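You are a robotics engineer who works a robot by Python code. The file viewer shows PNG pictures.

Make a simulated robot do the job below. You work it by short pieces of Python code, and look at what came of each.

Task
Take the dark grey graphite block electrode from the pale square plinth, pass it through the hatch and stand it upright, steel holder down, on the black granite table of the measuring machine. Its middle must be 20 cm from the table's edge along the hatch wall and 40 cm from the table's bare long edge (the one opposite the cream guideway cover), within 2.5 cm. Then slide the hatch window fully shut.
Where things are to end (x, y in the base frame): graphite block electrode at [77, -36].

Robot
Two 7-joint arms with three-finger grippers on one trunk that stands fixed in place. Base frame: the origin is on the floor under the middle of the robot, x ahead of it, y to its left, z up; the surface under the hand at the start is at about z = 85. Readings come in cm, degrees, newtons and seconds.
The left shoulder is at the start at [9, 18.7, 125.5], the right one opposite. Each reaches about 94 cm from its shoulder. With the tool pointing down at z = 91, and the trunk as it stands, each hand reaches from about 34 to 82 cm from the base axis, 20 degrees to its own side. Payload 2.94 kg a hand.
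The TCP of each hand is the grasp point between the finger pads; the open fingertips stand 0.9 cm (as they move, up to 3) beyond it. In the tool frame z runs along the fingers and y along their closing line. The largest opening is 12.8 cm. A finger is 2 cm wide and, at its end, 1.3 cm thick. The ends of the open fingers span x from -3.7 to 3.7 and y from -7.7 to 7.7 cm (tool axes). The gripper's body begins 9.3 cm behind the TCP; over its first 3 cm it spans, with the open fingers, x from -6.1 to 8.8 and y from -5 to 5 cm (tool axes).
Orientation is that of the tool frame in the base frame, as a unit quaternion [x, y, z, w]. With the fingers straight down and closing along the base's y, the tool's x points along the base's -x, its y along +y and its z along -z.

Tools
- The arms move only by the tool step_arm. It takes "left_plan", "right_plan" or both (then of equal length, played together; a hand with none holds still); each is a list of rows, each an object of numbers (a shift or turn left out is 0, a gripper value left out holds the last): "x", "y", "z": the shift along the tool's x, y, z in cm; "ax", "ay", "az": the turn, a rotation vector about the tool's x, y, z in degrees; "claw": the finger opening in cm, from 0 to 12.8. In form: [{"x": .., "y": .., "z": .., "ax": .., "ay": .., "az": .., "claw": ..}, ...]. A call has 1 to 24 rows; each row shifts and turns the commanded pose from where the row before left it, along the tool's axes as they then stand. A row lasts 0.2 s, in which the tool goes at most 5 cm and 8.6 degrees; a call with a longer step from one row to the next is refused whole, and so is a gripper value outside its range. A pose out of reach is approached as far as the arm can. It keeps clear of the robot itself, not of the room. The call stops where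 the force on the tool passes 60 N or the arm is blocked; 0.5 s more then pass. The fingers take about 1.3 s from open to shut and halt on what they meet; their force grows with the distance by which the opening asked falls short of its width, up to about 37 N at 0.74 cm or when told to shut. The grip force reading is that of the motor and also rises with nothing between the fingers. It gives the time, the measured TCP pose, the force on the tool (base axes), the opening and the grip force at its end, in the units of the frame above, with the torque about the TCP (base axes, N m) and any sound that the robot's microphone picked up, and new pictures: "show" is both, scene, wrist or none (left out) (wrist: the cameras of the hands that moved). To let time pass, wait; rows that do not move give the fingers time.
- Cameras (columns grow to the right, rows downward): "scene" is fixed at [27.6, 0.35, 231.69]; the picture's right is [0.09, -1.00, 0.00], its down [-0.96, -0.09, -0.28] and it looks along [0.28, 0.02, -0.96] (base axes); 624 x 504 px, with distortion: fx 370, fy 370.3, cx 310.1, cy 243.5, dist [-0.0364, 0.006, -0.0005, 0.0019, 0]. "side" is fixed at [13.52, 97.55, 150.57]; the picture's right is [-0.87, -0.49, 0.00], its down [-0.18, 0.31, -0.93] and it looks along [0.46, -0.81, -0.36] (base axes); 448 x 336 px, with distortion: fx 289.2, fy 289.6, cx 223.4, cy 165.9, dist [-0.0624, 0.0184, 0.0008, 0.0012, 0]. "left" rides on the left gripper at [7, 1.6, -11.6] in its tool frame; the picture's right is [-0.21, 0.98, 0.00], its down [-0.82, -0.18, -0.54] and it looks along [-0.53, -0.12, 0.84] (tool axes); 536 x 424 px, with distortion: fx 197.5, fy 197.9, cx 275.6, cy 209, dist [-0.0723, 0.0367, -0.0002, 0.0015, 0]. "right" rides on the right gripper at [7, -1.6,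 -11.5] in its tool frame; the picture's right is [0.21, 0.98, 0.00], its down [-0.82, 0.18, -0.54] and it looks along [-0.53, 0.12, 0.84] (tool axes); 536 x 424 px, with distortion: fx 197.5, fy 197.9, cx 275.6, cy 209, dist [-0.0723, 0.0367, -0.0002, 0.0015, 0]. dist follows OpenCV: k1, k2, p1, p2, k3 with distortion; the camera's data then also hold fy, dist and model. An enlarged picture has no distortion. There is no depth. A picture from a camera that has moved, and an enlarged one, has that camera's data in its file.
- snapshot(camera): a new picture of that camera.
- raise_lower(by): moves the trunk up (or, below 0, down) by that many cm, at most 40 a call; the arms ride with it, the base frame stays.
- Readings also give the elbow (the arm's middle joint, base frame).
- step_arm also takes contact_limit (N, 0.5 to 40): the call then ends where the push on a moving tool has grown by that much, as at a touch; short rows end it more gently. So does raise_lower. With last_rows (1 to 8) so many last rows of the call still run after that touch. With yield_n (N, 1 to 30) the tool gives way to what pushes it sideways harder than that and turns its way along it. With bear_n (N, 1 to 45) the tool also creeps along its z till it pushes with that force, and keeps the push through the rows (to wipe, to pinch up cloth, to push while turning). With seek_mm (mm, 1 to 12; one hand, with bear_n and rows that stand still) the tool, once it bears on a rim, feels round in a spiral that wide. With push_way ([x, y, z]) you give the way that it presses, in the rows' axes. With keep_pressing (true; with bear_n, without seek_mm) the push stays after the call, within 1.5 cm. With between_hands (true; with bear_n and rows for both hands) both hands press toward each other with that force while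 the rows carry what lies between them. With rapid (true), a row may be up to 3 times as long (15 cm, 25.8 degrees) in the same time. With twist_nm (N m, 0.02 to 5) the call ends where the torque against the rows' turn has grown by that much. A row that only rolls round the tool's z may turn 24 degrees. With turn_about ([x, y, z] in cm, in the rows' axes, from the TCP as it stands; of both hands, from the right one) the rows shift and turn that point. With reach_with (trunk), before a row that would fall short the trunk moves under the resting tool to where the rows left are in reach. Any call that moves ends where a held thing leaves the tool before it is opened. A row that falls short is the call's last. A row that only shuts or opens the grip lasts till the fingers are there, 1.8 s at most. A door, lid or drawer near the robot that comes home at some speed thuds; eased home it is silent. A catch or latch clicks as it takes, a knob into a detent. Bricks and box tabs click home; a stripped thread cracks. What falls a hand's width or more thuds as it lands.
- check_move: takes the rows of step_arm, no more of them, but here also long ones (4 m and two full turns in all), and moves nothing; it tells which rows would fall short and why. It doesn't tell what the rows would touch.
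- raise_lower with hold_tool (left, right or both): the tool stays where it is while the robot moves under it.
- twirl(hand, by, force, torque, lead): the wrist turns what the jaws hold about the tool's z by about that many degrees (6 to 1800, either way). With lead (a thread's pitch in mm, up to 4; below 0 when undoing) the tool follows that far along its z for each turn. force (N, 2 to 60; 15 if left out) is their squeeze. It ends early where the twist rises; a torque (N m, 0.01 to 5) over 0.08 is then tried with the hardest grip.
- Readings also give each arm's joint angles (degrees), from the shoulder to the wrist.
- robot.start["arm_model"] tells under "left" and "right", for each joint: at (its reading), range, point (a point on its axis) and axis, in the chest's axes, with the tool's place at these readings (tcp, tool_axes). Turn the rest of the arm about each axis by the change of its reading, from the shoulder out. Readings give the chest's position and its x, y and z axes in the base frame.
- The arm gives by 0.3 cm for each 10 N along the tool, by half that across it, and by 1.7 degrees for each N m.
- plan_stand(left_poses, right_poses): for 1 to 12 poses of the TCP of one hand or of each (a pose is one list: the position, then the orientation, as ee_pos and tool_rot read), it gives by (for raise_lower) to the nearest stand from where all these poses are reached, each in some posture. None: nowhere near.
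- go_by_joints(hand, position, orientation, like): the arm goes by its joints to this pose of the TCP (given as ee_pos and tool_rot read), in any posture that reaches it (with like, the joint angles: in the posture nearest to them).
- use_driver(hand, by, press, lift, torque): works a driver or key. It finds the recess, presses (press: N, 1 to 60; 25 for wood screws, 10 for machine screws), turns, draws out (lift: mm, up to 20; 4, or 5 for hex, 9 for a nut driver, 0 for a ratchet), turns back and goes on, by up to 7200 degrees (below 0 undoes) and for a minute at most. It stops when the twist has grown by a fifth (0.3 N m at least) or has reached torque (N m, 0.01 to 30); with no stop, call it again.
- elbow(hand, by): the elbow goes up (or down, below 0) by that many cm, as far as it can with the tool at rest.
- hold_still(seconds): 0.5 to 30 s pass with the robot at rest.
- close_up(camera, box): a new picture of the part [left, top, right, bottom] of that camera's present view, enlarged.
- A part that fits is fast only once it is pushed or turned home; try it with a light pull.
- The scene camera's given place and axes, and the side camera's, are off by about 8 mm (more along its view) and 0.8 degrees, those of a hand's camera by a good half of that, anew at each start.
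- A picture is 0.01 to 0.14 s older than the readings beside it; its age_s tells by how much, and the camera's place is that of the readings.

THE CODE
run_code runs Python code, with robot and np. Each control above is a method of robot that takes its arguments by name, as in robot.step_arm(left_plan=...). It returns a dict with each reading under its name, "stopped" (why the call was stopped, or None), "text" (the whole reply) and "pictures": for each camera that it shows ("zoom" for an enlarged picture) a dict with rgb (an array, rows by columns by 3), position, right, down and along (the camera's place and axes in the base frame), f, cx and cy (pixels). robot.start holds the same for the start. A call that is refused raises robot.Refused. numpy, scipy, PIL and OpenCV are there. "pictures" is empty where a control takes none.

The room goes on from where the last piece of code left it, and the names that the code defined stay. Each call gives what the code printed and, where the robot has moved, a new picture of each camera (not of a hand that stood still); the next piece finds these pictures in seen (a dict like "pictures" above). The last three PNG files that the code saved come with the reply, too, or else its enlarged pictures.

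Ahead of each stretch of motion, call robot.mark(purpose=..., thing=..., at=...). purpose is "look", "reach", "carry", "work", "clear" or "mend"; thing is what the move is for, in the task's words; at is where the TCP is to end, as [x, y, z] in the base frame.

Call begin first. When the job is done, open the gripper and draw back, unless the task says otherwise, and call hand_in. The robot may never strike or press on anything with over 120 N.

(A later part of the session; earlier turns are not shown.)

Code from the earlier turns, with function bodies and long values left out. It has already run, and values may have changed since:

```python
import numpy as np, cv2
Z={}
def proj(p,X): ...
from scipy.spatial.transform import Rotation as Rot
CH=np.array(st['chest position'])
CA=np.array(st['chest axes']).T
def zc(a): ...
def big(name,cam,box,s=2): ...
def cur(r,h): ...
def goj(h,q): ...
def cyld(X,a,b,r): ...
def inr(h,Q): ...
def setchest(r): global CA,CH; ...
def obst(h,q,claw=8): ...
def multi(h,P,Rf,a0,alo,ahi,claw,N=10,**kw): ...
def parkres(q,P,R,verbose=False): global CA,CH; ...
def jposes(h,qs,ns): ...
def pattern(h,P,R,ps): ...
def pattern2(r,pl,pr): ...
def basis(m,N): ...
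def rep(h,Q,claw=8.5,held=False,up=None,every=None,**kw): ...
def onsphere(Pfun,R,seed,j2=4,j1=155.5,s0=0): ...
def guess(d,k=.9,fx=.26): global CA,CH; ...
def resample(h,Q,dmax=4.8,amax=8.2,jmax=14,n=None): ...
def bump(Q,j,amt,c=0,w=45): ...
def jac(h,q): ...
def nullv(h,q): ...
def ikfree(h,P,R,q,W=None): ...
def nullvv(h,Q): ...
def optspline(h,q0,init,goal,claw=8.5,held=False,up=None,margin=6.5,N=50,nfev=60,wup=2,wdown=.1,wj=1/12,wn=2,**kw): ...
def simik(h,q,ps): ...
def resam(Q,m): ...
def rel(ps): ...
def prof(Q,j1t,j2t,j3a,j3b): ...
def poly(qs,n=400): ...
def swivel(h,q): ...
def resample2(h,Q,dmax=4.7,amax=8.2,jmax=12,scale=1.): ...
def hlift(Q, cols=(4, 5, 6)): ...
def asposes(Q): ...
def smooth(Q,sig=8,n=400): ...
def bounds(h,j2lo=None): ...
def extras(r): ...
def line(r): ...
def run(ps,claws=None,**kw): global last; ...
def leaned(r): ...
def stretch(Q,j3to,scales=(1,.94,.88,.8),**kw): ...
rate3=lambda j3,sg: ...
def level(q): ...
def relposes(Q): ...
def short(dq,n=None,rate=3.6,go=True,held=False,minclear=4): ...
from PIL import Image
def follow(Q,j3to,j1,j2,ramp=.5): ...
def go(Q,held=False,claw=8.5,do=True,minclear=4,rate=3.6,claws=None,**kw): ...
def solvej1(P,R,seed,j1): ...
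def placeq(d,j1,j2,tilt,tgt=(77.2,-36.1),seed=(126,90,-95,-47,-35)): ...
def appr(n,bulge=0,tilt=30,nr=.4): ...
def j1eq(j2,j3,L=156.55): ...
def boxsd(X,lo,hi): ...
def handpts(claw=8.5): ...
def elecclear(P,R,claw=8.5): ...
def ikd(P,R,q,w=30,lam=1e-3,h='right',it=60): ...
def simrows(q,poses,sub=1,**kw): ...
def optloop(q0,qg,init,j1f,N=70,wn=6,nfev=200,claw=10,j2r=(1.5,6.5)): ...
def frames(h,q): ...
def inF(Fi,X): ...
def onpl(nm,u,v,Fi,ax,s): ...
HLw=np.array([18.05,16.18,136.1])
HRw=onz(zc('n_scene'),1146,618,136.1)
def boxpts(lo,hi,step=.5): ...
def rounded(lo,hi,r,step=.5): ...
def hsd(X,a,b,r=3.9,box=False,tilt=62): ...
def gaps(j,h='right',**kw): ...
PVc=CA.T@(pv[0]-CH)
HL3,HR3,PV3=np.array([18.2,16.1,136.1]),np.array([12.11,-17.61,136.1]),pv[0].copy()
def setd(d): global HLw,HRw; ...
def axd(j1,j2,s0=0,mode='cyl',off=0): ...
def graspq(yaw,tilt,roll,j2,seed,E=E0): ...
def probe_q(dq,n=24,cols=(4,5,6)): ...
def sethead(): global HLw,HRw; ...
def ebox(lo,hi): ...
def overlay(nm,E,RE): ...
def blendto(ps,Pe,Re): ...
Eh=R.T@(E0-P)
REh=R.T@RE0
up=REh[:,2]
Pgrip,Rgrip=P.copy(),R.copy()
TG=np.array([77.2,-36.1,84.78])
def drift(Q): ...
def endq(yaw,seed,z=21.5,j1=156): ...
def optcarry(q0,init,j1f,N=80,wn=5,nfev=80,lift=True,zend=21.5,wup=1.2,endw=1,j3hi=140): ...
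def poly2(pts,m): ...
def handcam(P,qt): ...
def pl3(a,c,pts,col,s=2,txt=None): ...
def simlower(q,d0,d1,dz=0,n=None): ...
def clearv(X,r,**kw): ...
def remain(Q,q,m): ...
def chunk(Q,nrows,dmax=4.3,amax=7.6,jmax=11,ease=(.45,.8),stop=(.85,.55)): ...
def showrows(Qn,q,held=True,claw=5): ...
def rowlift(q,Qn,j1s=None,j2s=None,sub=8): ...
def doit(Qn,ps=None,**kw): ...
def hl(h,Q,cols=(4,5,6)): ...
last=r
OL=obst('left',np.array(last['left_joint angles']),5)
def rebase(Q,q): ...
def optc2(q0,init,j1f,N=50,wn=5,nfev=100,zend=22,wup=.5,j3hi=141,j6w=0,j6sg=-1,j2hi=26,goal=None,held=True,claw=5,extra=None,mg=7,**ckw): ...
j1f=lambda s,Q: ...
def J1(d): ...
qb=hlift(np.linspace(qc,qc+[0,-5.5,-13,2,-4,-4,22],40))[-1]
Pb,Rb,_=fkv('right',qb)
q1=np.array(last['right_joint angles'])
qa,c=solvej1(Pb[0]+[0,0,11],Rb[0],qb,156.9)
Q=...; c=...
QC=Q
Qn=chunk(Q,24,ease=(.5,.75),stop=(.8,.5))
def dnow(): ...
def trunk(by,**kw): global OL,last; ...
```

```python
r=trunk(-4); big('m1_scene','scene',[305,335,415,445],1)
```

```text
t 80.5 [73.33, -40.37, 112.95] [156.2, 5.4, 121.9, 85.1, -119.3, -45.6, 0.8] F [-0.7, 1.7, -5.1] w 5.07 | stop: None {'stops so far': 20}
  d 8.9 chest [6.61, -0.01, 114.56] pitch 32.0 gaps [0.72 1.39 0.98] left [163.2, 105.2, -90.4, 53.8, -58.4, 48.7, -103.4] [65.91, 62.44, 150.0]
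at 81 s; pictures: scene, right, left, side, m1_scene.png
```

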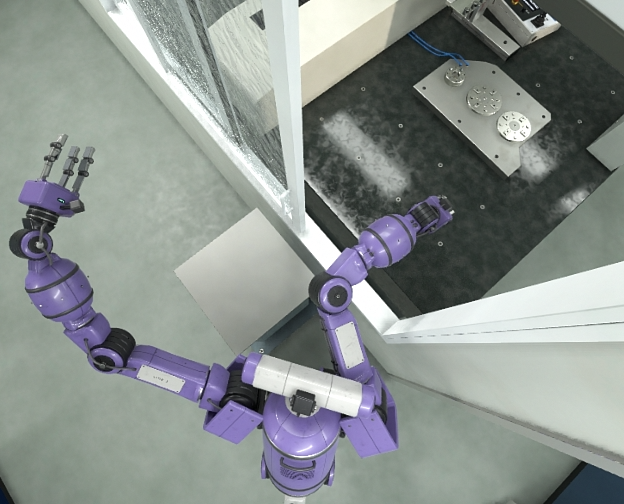

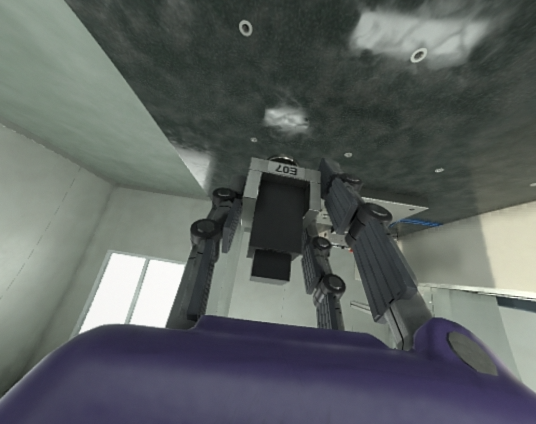

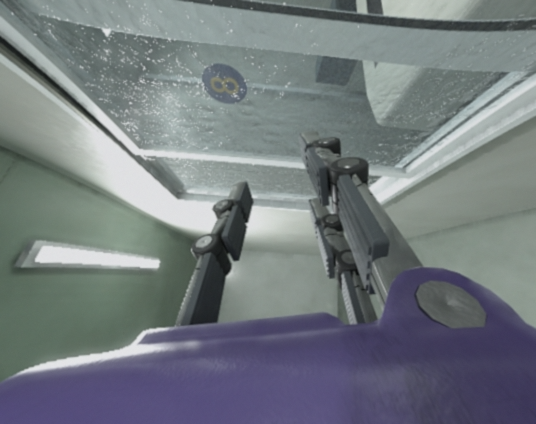

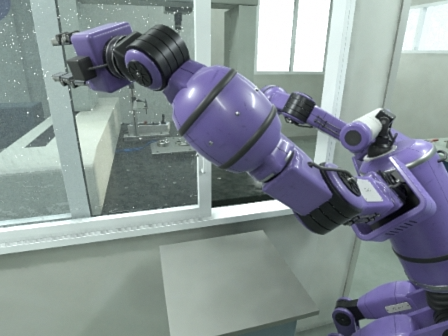

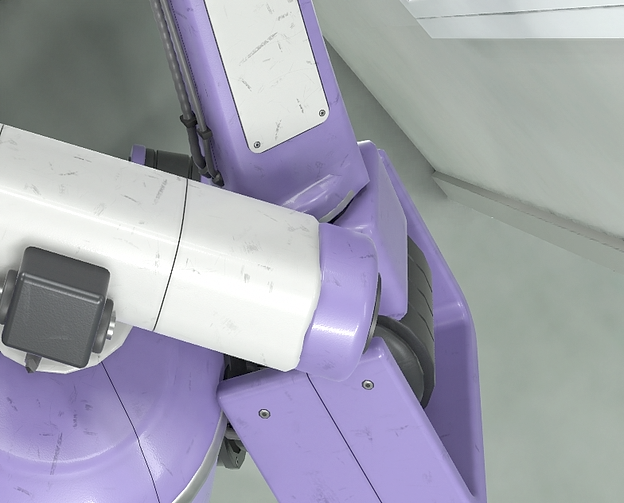

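```python
TR=[(0,4.54,123.25,25.33),(2.9,5.45,120.28,28.03),(4.9,5.79,118.3,29.5),(8.9,6.61,114.56,32.0)]
def guess(d):
    global CH,CA
    A=np.array(TR); f=lambda x:np.c_[np.ones(np.size(x)),np.sqrt(np.atleast_1d(x)+9.)]; g=lambda x:np.c_[np.ones(np.size(x)),np.atleast_1d(x)]
    if A[:,0].min()<=d<=A[:,0].max(): o=np.argsort(A[:,0]); x,z,p=[np.interp(d,A[o,0],A[o,i]) for i in(1,2,3)]
    else:
        e=A[np.argmin(np.abs(A[:,0]-d))]
        x,p=[e[i]+((f(d)-f(e[0]))@np.linalg.lstsq(f(A[:,0]),A[:,i],rcond=None)[0])[0] for i in(1,3)]; z=e[2]-(d-e[0])*.97
    CH=np.array([x,0,z]); CA=Rot.from_euler('y',p,degrees=True).as_matrix(); sethead(); return p
def J1(d): return 155.2+.46*(guess(d)-28)
for d,dc in ((14,24),(18,24),(22,24),(18,28),(22,28),(26,28),(22,32),(27,32)):
    for yaw in (-40,-28):
        j=J1(d); qc,c=endq(yaw,[156,15,135,80,-95,-47,-35],dc-d,j); j=J1(dc); qd,c=endq(yaw,qc,0,j); print(d,dc,yaw,qc.round(0),qd.round(0),gaps(qd),round(guess(dc),1))
setchest(last); sethead()
```

```text
14 24 -40 [ 158.   10.  133.   82. -119.  -45.   -7.] [ 161.    6.  125.   87. -110.  -49.  -13.] [0.75 1.26 0.68] 40.2
14 24 -28 [ 158.   11.  131.   85. -108.  -47.  -28.] [ 161.    7.  124.   89. -100.  -51.  -33.] [0.75 1.26 0.71] 40.2
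18 24 -40 [ 159.    8.  129.   84. -115.  -47.  -10.] [ 161.    6.  125.   87. -110.  -49.  -13.] [0.75 1.26 0.68] 40.2
18 24 -28 [ 159.    9.  128.   87. -104.  -49.  -31.] [ 161.    7.  124.   89. -100.  -51.  -33.] [0.75 1.26 0.71] 40.2
22 24 -40 [ 160.    7.  126.   86. -111.  -48.  -12.] [ 161.    6.  125.   87. -110.  -49.  -13.] [0.75 1.26 0.68] 40.2
22 24 -28 [ 160.    8.  125.   89. -101.  -51.  -32.] [ 161.    7.  124.   89. -100.  -51.  -33.] [0.75 1.26 0.71] 40.2
18 28 -40 [ 159.    7.  123.   82. -114.  -53.   -9.] [ 162.    4.  116.   86. -107.  -57.  -14.] [0.74 1.26 0.92] 42.0
18 28 -28 [ 159.    8.  121.   85. -104.  -56.  -29.] [162.   5. 115.  89. -99. -59. -32.] [0.74 1.26 0.95] 42.0
22 28 -40 [ 160.    6.  120.   84. -111.  -55.  -11.] [ 162.    4.  116.   86. -107.  -57.  -14.] [0.74 1.26 0.92] 42.0
22 28 -28 [ 160.    7.  119.   86. -102.  -57.  -30.] [162.   5. 115.  89. -99. -59. -32.] [0.74 1.26 0.95] 42.0
26 28 -40 [ 161.    5.  118.   85. -108.  -56.  -13.] [ 162.    4.  116.   86. -107.  -57.  -14.] [0.74 1.26 0.92] 42.0
26 28 -28 [ 161.    6.  116.   88. -100.  -59.  -32.] [162.   5. 115.  89. -99. -59. -32.] [0.74 1.26 0.95] 42.0
22 32 -40 [ 160.    6.  114.   81. -110.  -61.  -10.] [ 162.    4.  109.   84. -106.  -64.  -14.] [0.73 1.27 1.2 ] 43.7
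22 32 -28 [ 160.    7.  113.   83. -102.  -63.  -28.] [162.   5. 108.  87. -98. -67. -31.] [0.73 1.27 1.25] 43.7
27 32 -40 [ 161.    5.  111.   83. -108.  -63.  -12.] [ 162.    4.  109.   84. -106.  -64.  -14.] [0.73 1.27 1.2 ] 43.7
27 32 -28 [ 161.    6.  110.   85. -100.  -65.  -30.] [162.   5. 108.  87. -98. -67. -31.] [0.73 1.27 1.25] 43.7
at 81 s; pictures: none, as the robot has not moved
```

```python
r=trunk(-4); TR.append((dnow(),CH[0],CH[2],np.degrees(np.arcsin(CA[0,2]))))
```

```text
t 81.9 [73.2, -40.33, 108.89] [155.5, 3.4, 117.1, 87.1, -113.3, -48.2, -2.9] F [0.2, -0.6, -5.6] w 5.07 | stop: None {'stops so far': 20}
  d 12.9 chest [7.13, -0.03, 110.86] pitch 34.0 gaps [0.58 1.75 1.56] left [160.1, 106.9, -83.6, 56.0, -60.9, 49.3, -101.8] [65.76, 62.39, 145.88]
at 82 s; pictures: scene, right, left, side
```

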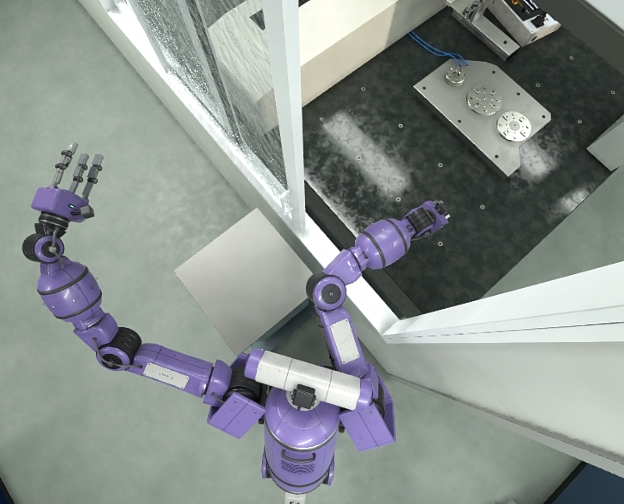

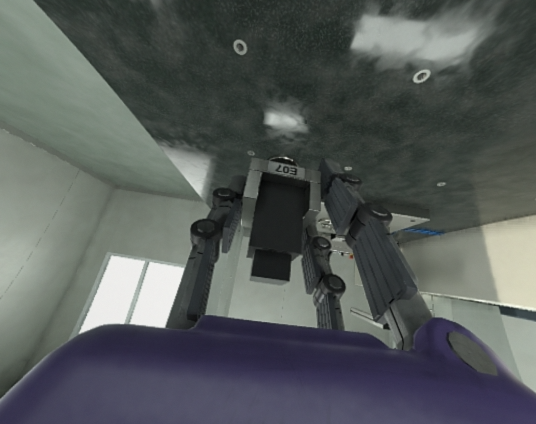

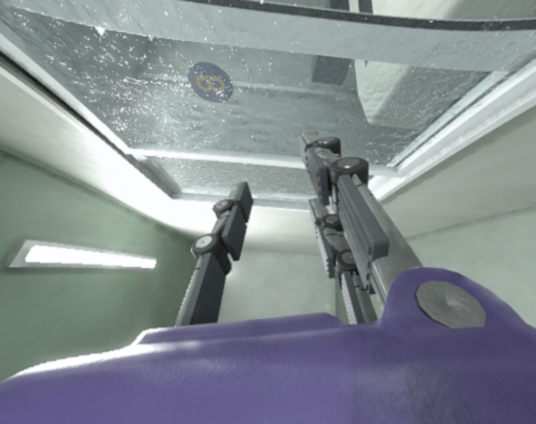

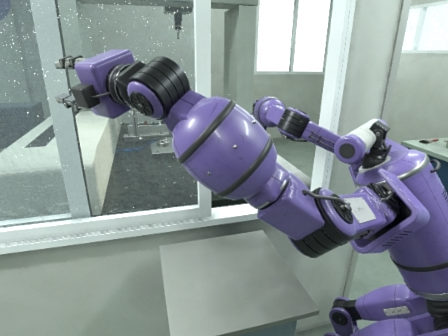

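```python
q1=np.array(last['right_joint angles'])
def window(qv,n0=10,step=.5,n1=14):
    q=np.array(last['right_joint angles']); A=rowlift(q,np.linspace(q,np.r_[q[0],qv],n0+1)[1:])
    for sg in (1,-1):
        Qt=rowlift(q,np.vstack([A,A[-1]+np.outer(np.arange(1,n1+1)*step*sg,np.eye(7)[0])])); s=pattern2(last,None,relposes(Qt))
        print(A[-1].round(0),'to',Qt[-1,0].round(1),s[:2+n0],s[2+n0:])
window([3.4,100,80,-95,-2,0]); window([3.4,110,80,-95,-4,0]); window([3.4,5,70,-10,-50,-10],n0=14,step=.7,n1=10)
big('m1_scene','scene',[315,365,405,455],2); big('h_side','side',[335,110,435,185],2)
```

```text
[156.   3. 100.  80. -97.  -1.   1.] to 162.5 r:.........x ..............  meet the robot's body short by 1.0 cm and 2.0 degrees
[156.   3. 100.  80. -97.  -1.   1.] to 148.5 r:.........x ...xxxxxxxxxxx  meet the robot's body short by 1.0 cm and 2.0 degrees
[156.   3. 110.  80. -90.  -7.  -1.] to 162.5 r:.......... ..............
[156.   3. 110.  80. -90.  -7.  -1.] to 148.5 r:.......... ...x.....xxxxx  meet the robot's body short by 0.3 cm and 0.0 degrees
[ 156.    3.    5.   70. -122.   -8.   56.] to 162.5 r:.............. .....xxxxx  meet the robot's body short by 0.5 cm and 0.0 degrees
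[ 156.    3.    5.   70. -122.   -8.   56.] to 148.5 r:.............. .xxxxxxxxx  meet the robot's body short by 1.2 cm and 1.0 degrees
at 82 s; pictures: scene, side, m1_scene.png, h_side.png
```

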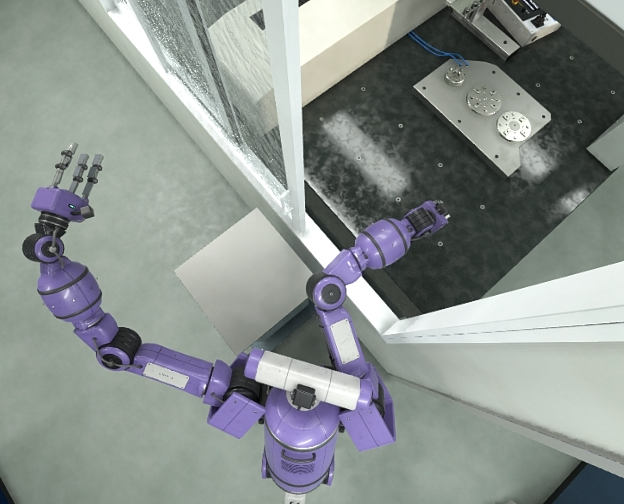

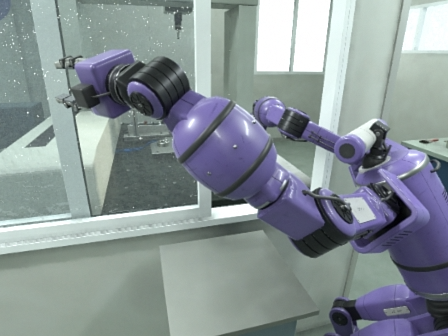

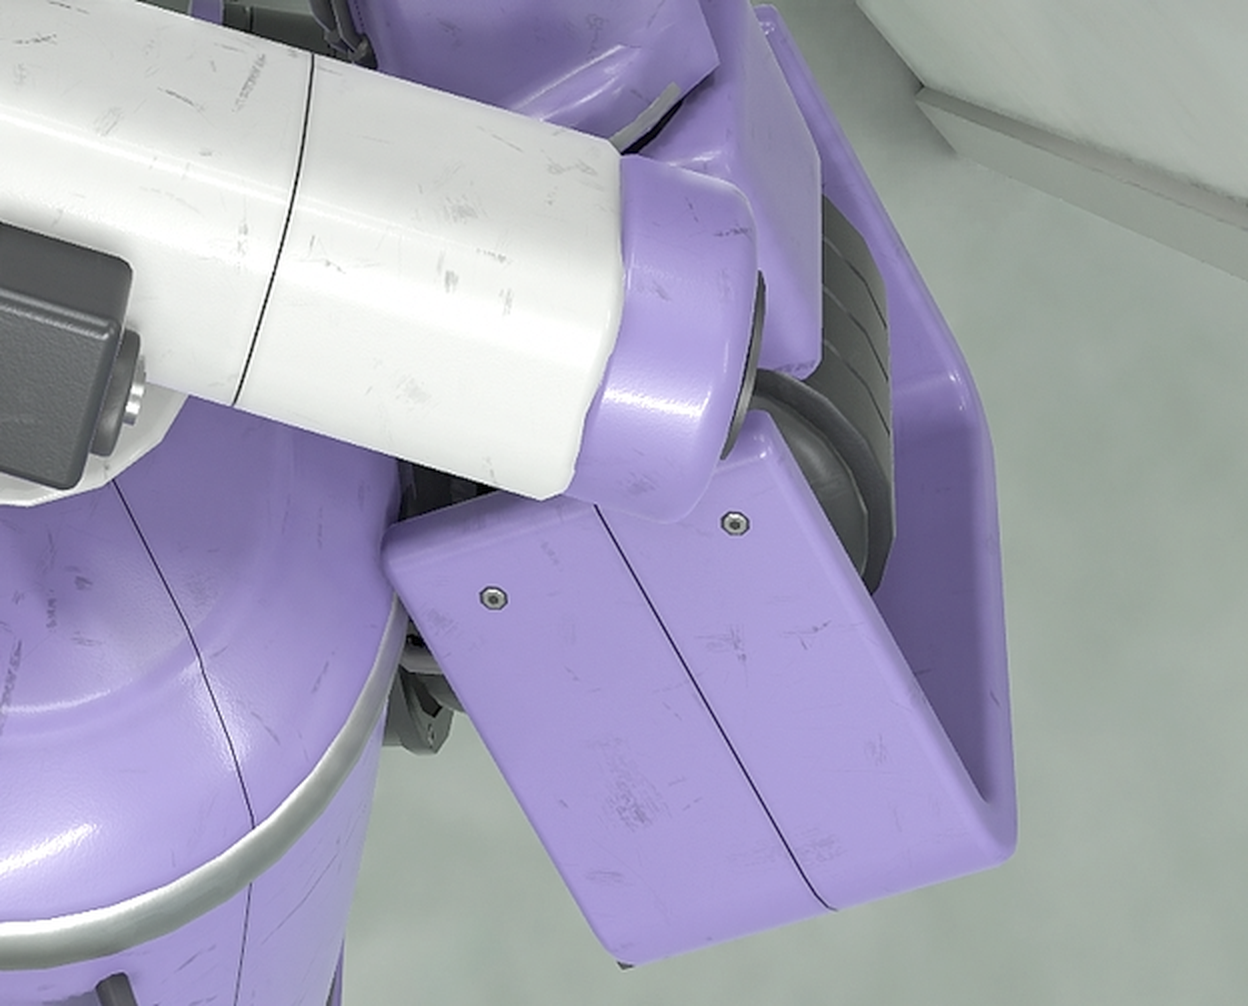

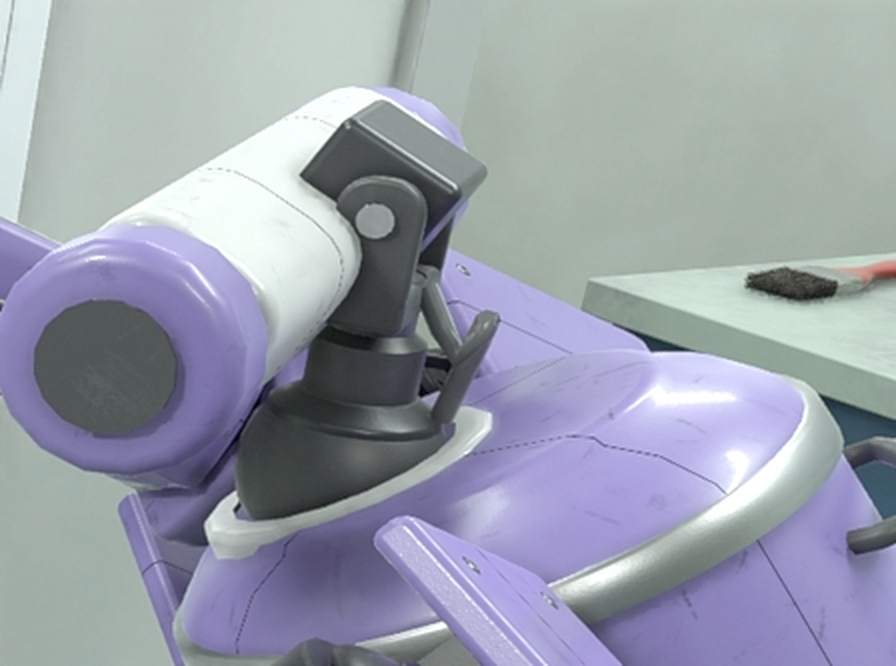

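```python
big('n_scene','scene',[230,335,390,435],2)
def sethead():
    global HLw,HRw
    p=CH+CA@PVc; Rn=Rot.from_euler('y',max(0,np.degrees(np.arcsin(CA[0,2]))-NLIM),degrees=True).as_matrix(); HLw,HRw=Rn@(HL3-PV3)+p,Rn@(HR3-PV3)+p
for NLIM in (28,30,32,90):
    sethead(); print(NLIM,proj(zc('h_side'),HLw).round(0),proj(zc('n_scene'),HLw).round(0),proj(zc('n_scene'),HRw).round(0),gaps(q1))
NLIM=30; sethead()
```

```text
28 [ 67. 388.] [146. 287.] [1100.  572.] [0.83 1.12 0.81]
30 [ 77. 380.] [144. 294.] [1100.  580.] [0.74 1.34 1.07]
32 [ 87. 373.] [142. 302.] [1100.  589.] [0.66 1.55 1.32]
90 [ 97. 366.] [139. 310.] [1100.  597.] [0.58 1.75 1.56]
at 82 s; pictures: n_scene.png
```

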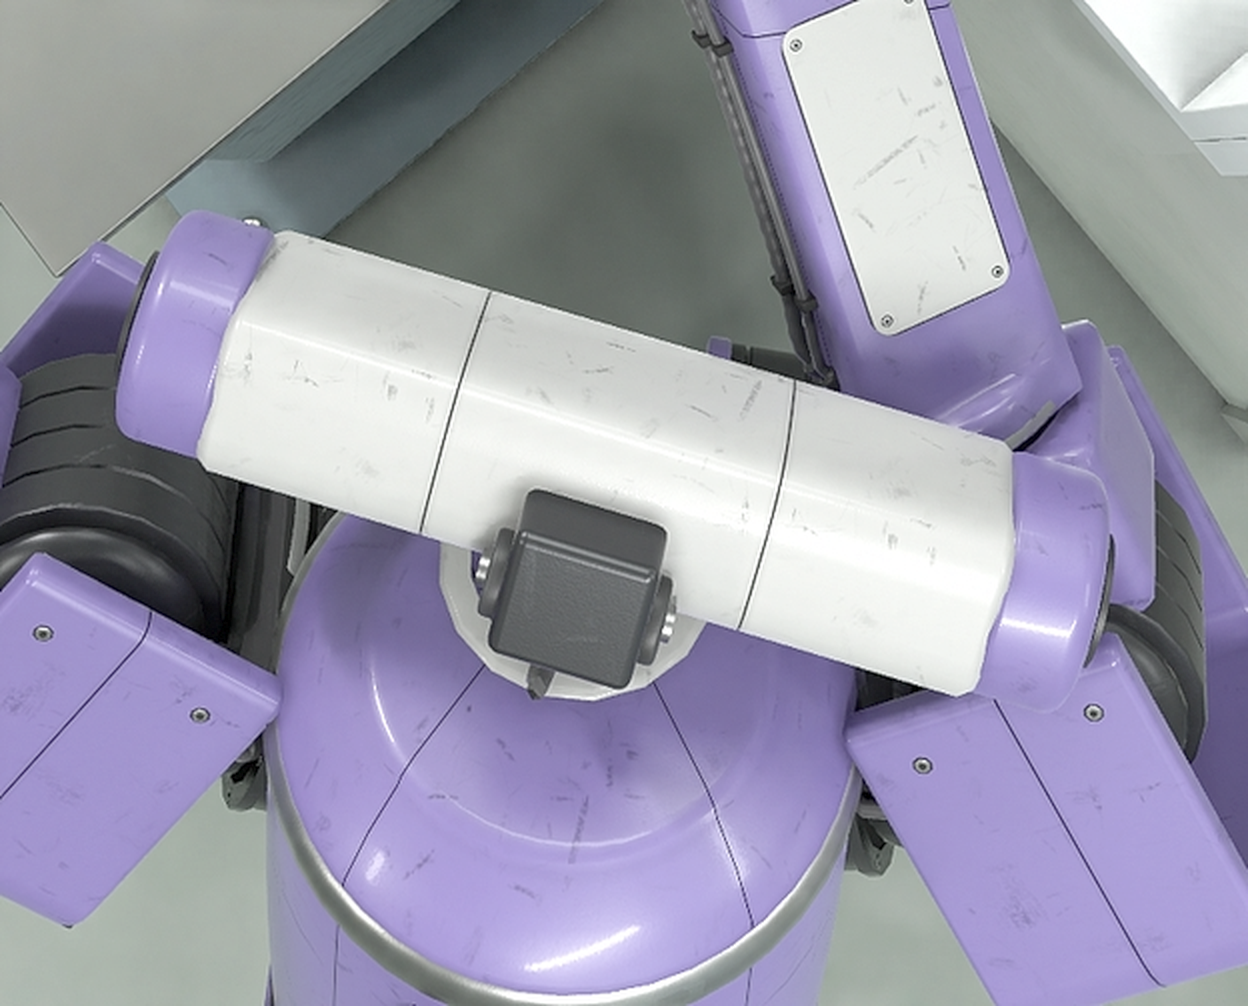

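```python
NLIM=90; setchest(last); sethead(); VAR={}
for zend in (12,14,16):
    qc,_=endq(-30,[156,15,135,80,-95,-47,-35],zend,157.8)
    Q,c=optc2(q1,poly2([q1,qc],4),lambda s,Q:np.interp(s,[0,1.5,6],[155.5,156.5,157.8]),N=20,zend=zend)
    Qn=chunk(Q,24,ease=(.6,.8),stop=(.7,.35)); ps=relposes(Qn)
    yaw=Rot.from_matrix(ps[-1][1]@Rgrip.T).as_rotvec(degrees=True)[2]; Rp=Rot.from_euler('z',yaw,degrees=True).as_matrix()@Rgrip; Pp=TG-Rp@Eh
    ps=blendto(ps,Pp+[0,0,zend],Rp); VAR[zend]=(Q,Qn,ps,Pp,Rp); print(zend,round(c,1),yaw+87,pattern2(last,None,ps)); showrows(Qn,q1)
```

```text
12 0.6 -24.378456783666834 r:......
1 [ 156.2    4.5  119.    86.9 -112.4  -48.4   -6.8] [ 73.6 -39.8 108. ] low 102.8 gap [0.64 1.6  1.31] {}
2 [ 156.9    5.9  121.5   86.4 -111.4  -48.7  -11.9] [ 74.1 -39.  106.7] low 101.6 gap [0.69 1.46 1.05] {}
3 [ 157.4    7.7  124.4   85.6 -110.1  -48.8  -18.5] [ 74.8 -38.1 105.3] low 100.1 gap [0.74 1.35 0.84] {}
4 [ 157.8    9.7  127.2   84.9 -108.9  -48.6  -25.5] [ 75.5 -37.4 104. ] low 98.8 gap [0.78 1.26 0.67] {}
5 [ 157.9   11.   129.6   84.5 -107.6  -48.4  -30.3] [ 76.1 -36.5 102.7] low 97.6 gap [0.78 1.25 0.6 ] {}
6 [ 157.8   11.5  130.9   84.2 -106.7  -48.2  -32.6] [ 76.4 -35.9 101.9] low 96.8 gap [0.78 1.27 0.6 ] {}
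14 0.4 -28.22883554924597 r:.....
1 [ 156.3    4.5  119.1   86.5 -112.6  -49.    -6.6] [ 73.7 -39.5 108.1] low 102.9 gap [0.64 1.58 1.28] {}
2 [ 156.9    6.1  121.5   85.4 -111.9  -49.7  -11.8] [ 74.4 -38.6 106.9] low 101.8 gap [0.7  1.45 1.04] {}
3 [ 157.5    8.2  124.7   84.1 -110.7  -50.2  -18.6] [ 75.4 -37.4 105.5] low 100.4 gap [0.75 1.32 0.8 ] {}
4 [ 157.8    9.6  127.    83.2 -109.7  -50.6  -23.3] [ 76.  -36.4 104.5] low 99.4 gap [0.78 1.26 0.66] {}
5 [ 157.8   10.2  128.1   82.6 -109.2  -50.7  -25.6] [ 76.4 -35.8 103.9] low 98.8 gap [0.78 1.26 0.65] {}
16 0.3 -31.629933986911453 r:.....
1 [ 156.3    4.3  118.7   86.2 -113.   -49.4   -5.6] [ 73.8 -39.4 108.4] low 103.2 gap [0.64 1.58 1.3 ] {}
2 [ 156.9    5.7  120.6   84.6 -112.7  -50.7   -9.4] [ 74.5 -38.4 107.6] low 102.5 gap [0.69 1.46 1.09] {}
3 [ 157.4    7.5  123.    82.7 -112.2  -52.   -14.2] [ 75.5 -37.1 106.7] low 101.6 gap [0.74 1.35 0.88] {}
4 [ 157.8    8.7  124.7   81.4 -111.7  -52.9  -17.7] [ 76.1 -36.1 106.2] low 101.1 gap [0.77 1.28 0.74] {}
5 [ 157.8    9.4  125.5   80.7 -111.6  -53.3  -19.5] [ 76.5 -35.8 105.9] low 100.8 gap [0.78 1.26 0.7 ] {}
at 82 s; pictures: scene, side
```

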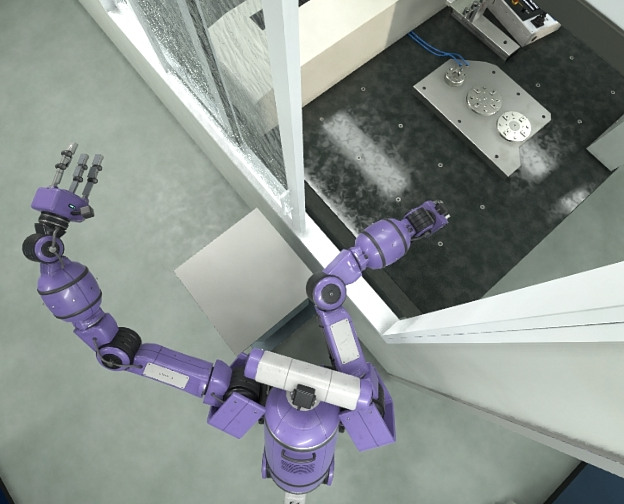

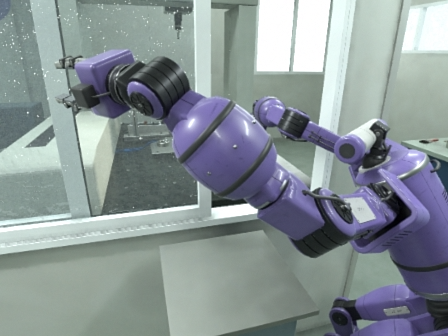

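```python
Q,Qn,ps,Pp,Rp=VAR[14]
r=doit(Qn,ps)
def estate():
    P,R=cur(last,'right'); print('foot',(P+R@Eh).round(2),'up',(R@up).round(4),'tilt',np.degrees(np.arccos(min(1,(R@up)[2]))).round(2))
estate(); big('g_right','right',[190,130,390,290],2)
Image.fromarray(np.stack([Z['ref_right']['rgb'].mean(2),Z['g_right']['rgb'].mean(2),Z['g_right']['rgb'].mean(2)],2).astype(np.uint8)).save('/tmp/slip.png')
```

```text
r:.....
t 83.4 [76.53, -35.82, 103.83] [155.7, 8.7, 124.4, 82.4, -105.9, -53.6, -26.3] F [-0.3, 0.1, -5.5] w 5.07 | stop: None {"right joints allow a turn about the tool's z of": [0.0, -50.0], 'stops so far': 20}
gaps [0.59 1.71 1.27] grip 36.6
foot [ 77.27 -36.1   98.7 ] up [ 0. -0.  1.] tilt 0.17
at 83 s; pictures: scene, right, side, g_right.png, slip.png
```

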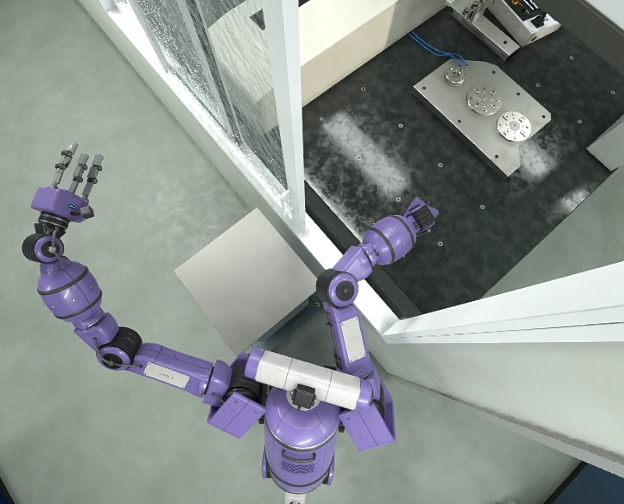

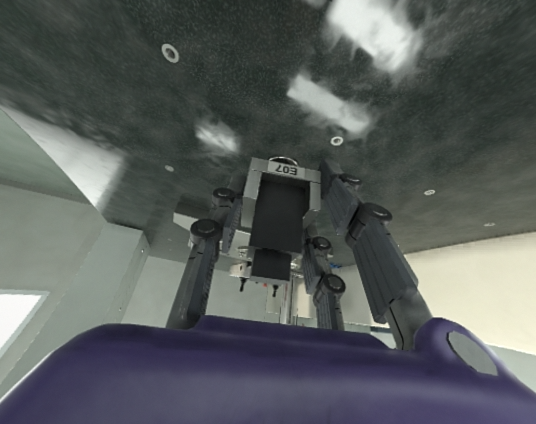

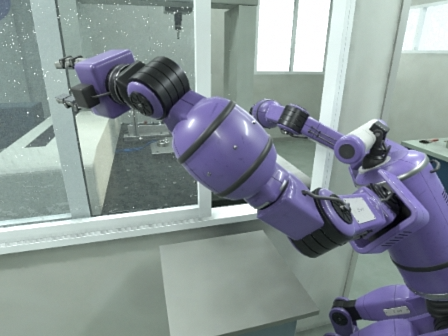

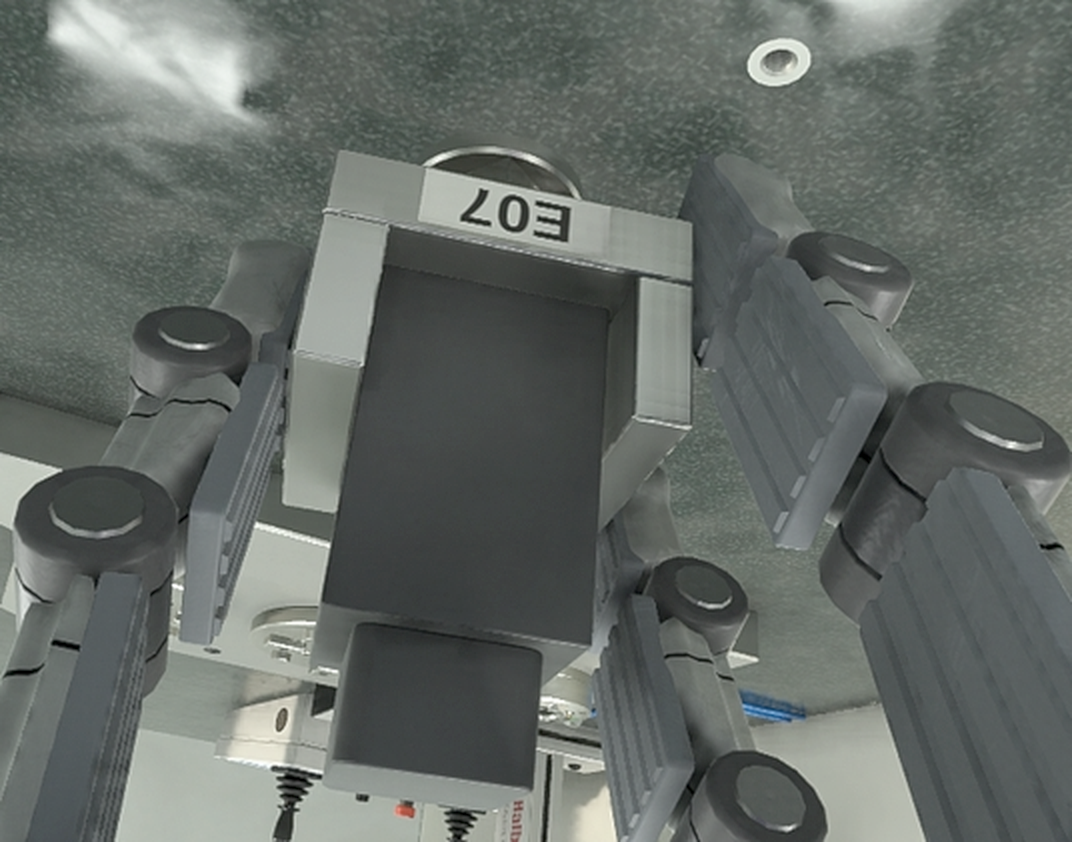

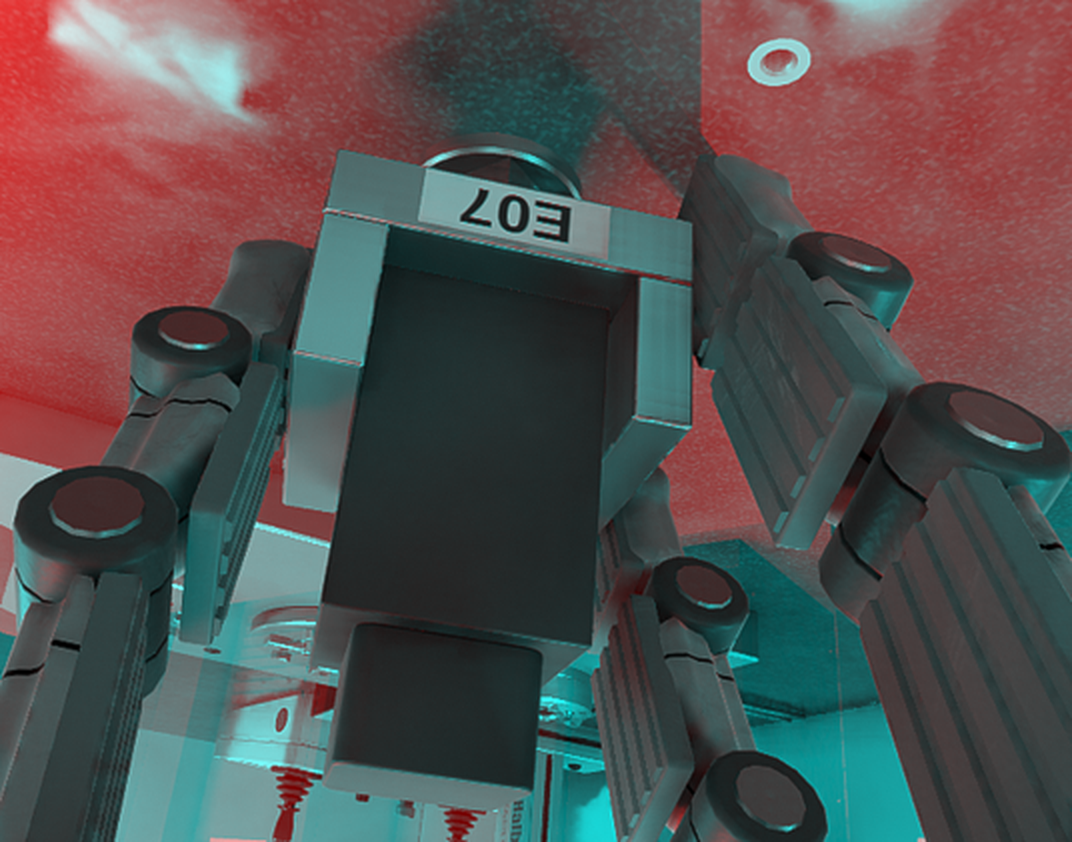

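```python
for by in (-4,-4):
    r=trunk(by); TR.append((dnow(),CH[0],CH[2],np.degrees(np.arcsin(CA[0,2])))); estate()
    if leaned(r) or r['stopped'] or gaps(np.array(r['right_joint angles'])).min()<.45: break
```

```text
t 84.9 [76.45, -35.89, 99.94] [156.1, 7.2, 121.0, 84.3, -102.5, -55.9, -28.2] F [0.2, 0.5, -7.0] w 5.07 | stop: None {'stops so far': 20}
  d 16.9 chest [7.87, -0.08, 106.99] pitch 36.0 gaps [0.54 1.82 1.5 ] left [161.6, 108.2, -81.3, 57.5, -63.1, 50.3, -100.5] [65.78, 62.34, 141.86]
foot [ 77.16 -36.18  94.8 ] up [0.01 0.   1.  ] tilt 0.47
t 86.4 [76.46, -35.88, 95.95] [156.5, 5.4, 116.9, 86.7, -98.8, -58.5, -30.5] F [0.9, 0.3, -5.9] w 5.07 | stop: None {'stops so far': 20}
  d 20.9 chest [8.83, -0.03, 103.27] pitch 38.0 gaps [0.5  1.93 1.77] left [161.9, 109.5, -77.5, 59.2, -65.4, 51.6, -99.1] [65.69, 62.35, 138.04]
foot [ 77.17 -36.16  90.81] up [0.01 0.   1.  ] tilt 0.44
at 86 s; pictures: scene, right, left, side
```

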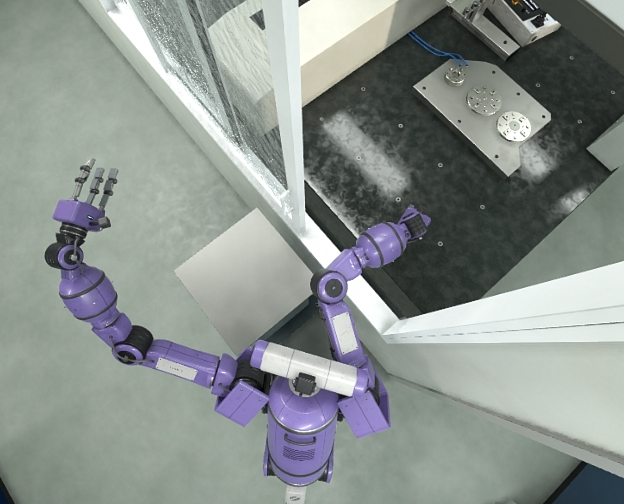

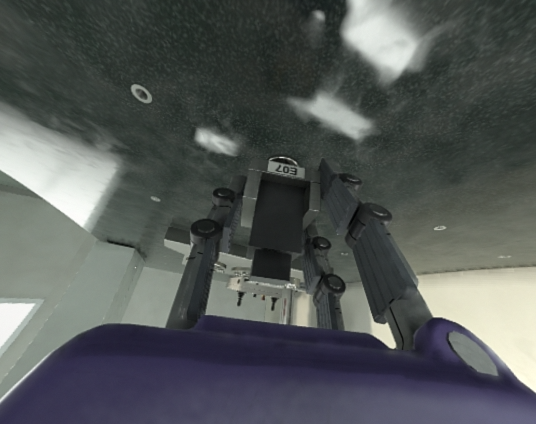

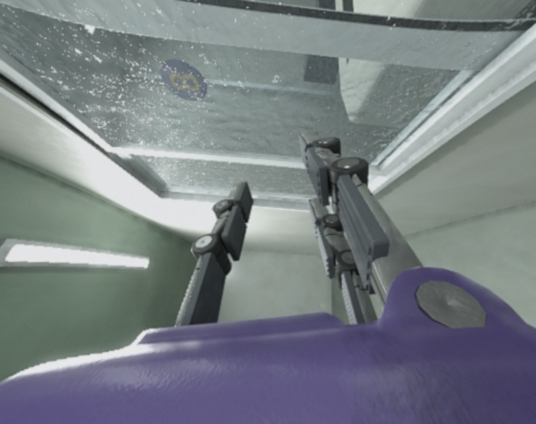

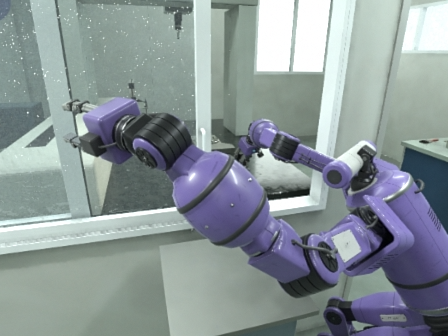

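```python
r=trunk(-5.2); TR.append((dnow(),CH[0],CH[2],np.degrees(np.arcsin(CA[0,2])))); estate()
if not (leaned(r) or r['stopped']):
    P,R=cur(last,'right'); h=(P+R@Eh)[2]-TG[2]
    r=trunk(-round(h+.25,2),contact_limit=3); estate()
big('p_side','side',[235,125,285,175],2); big('g_right','right',[190,100,390,260],2)
```

```text
t 87.8 [76.44, -35.77, 90.79] [155.7, 2.6, 109.5, 90.3, -93.1, -64.1, -33.4] F [-1.0, 0.6, -6.0] w 5.07 | stop: None {'stops so far': 20}
  d 26.1 chest [10.43, -0.14, 97.75] pitch 40.9 gaps [0.35 2.36 2.62] left [166.0, 111.0, -75.4, 61.1, -68.8, 53.9, -97.2] [65.74, 62.31, 132.82]
foot [ 77.15 -36.05  85.65] up [0.01 0.   1.  ] tilt 0.44
t 89.0 [76.46, -35.89, 90.02] [155.9, 2.5, 109.0, 90.7, -92.7, -64.5, -33.7] F [-0.3, -0.7, -4.9] w 5.07 | stop: the force on the tool changed by as much as was asked; the commanded p {'stops so far': 20}
  d 26.7 chest [10.52, -0.12, 96.96] pitch 41.2 gaps [0.35 2.35 2.63] left [163.9, 111.2, -73.0, 61.1, -68.6, 54.1, -97.3] [65.92, 62.59, 132.05]
foot [ 77.18 -36.16  84.88] up [ 0.01 -0.    1.  ] tilt 0.42
at 89 s; pictures: scene, right, left, side, p_side.png, g_right.png
```

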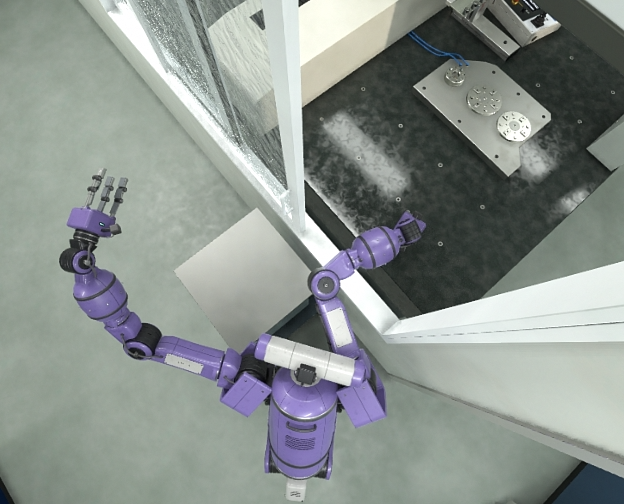

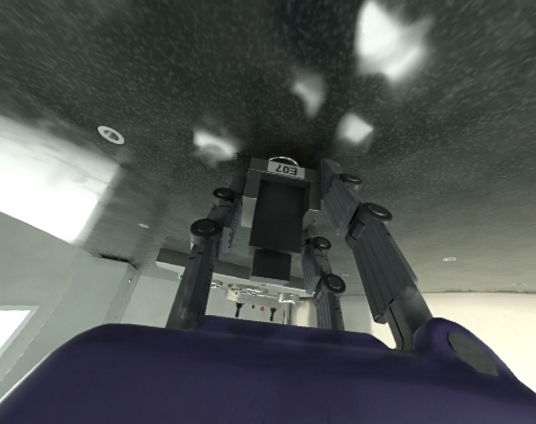

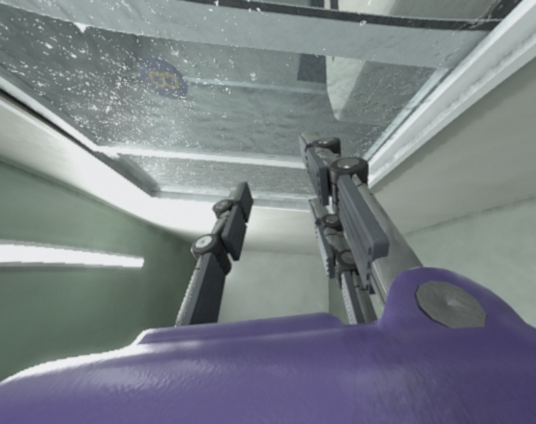

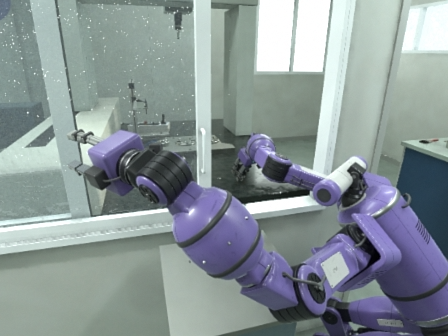

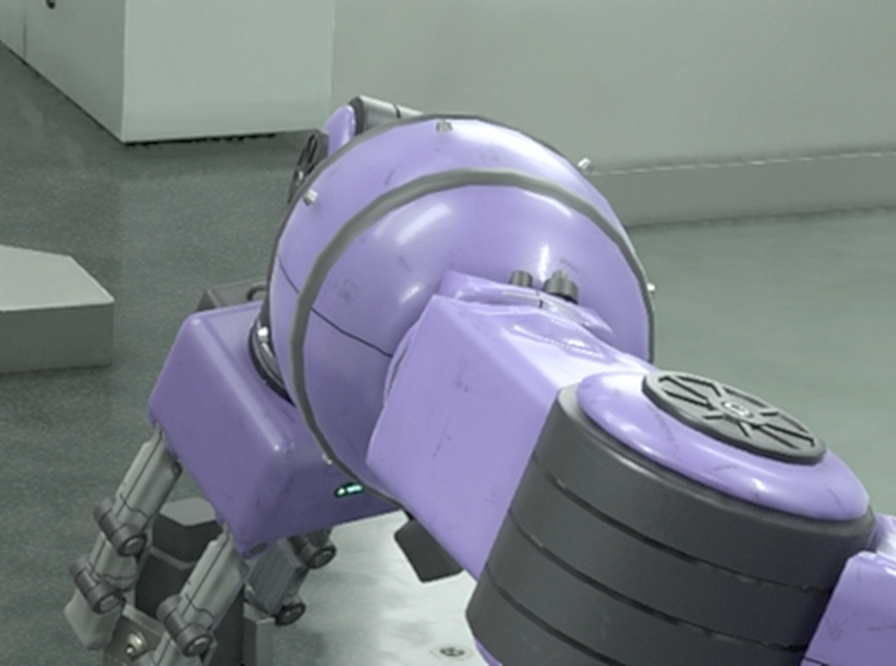

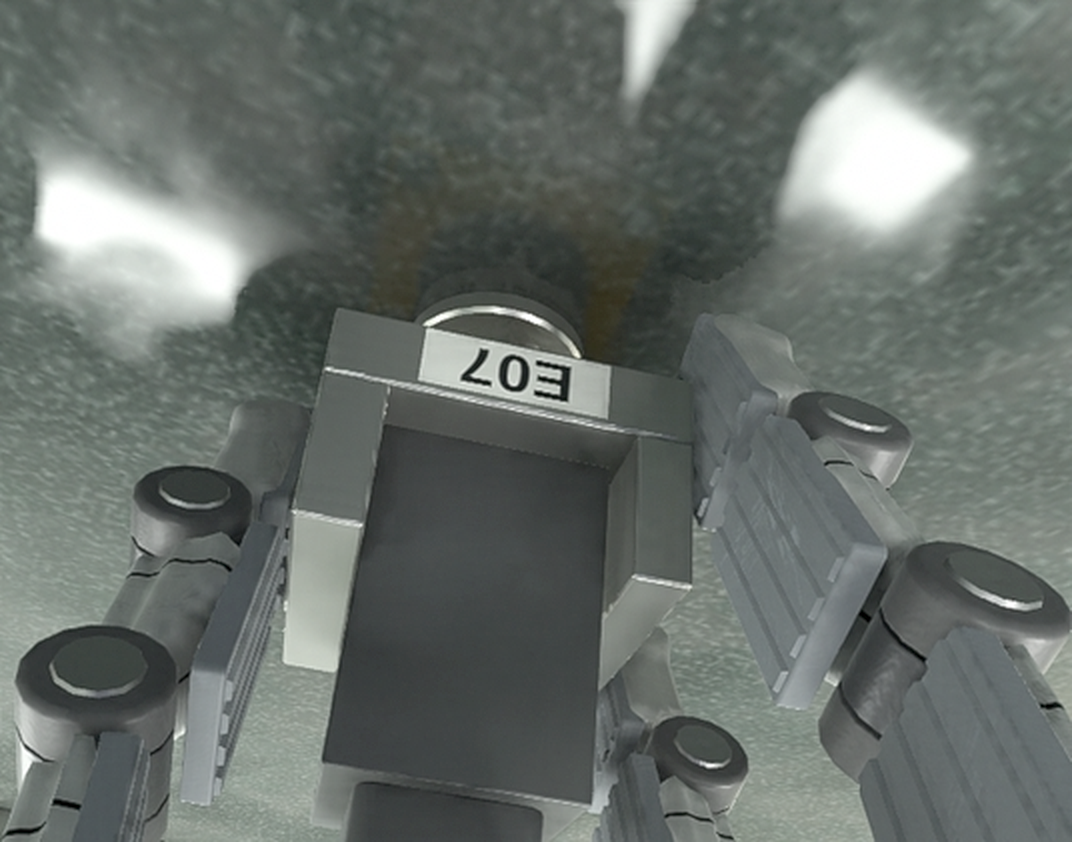

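```python
P,R=cur(last,'right'); Eset=P+R@Eh; REset=R@REh
robot.mark(purpose='clear',thing='graphite block electrode',at=[float(P[0]),float(P[1]),float(P[2]+14)])
r=robot.step_arm(right_plan=[{'claw':5.6},{'claw':9.0}]); last=r; setchest(r); sethead(); line(r)
big('g_right','right',[170,100,410,290],2); overlay('g_right',Eset,REset)
```

```text
t 91.2 [76.51, -35.86, 89.99] [155.7, 2.4, 109.0, 90.6, -92.6, -64.4, -33.6] F [0.4, -0.3, 0.4] w 8.97 | stop: None {'left_mean force': [-0.1, -0.03, -0.14], 'right_mean force': [-0.18, 0.15, -0.7], "right joints allow a turn about the tool's z of": [30.0, -130.0], 'stops so far': 20}
at 91 s; pictures: scene, right, side, g_right.png
```

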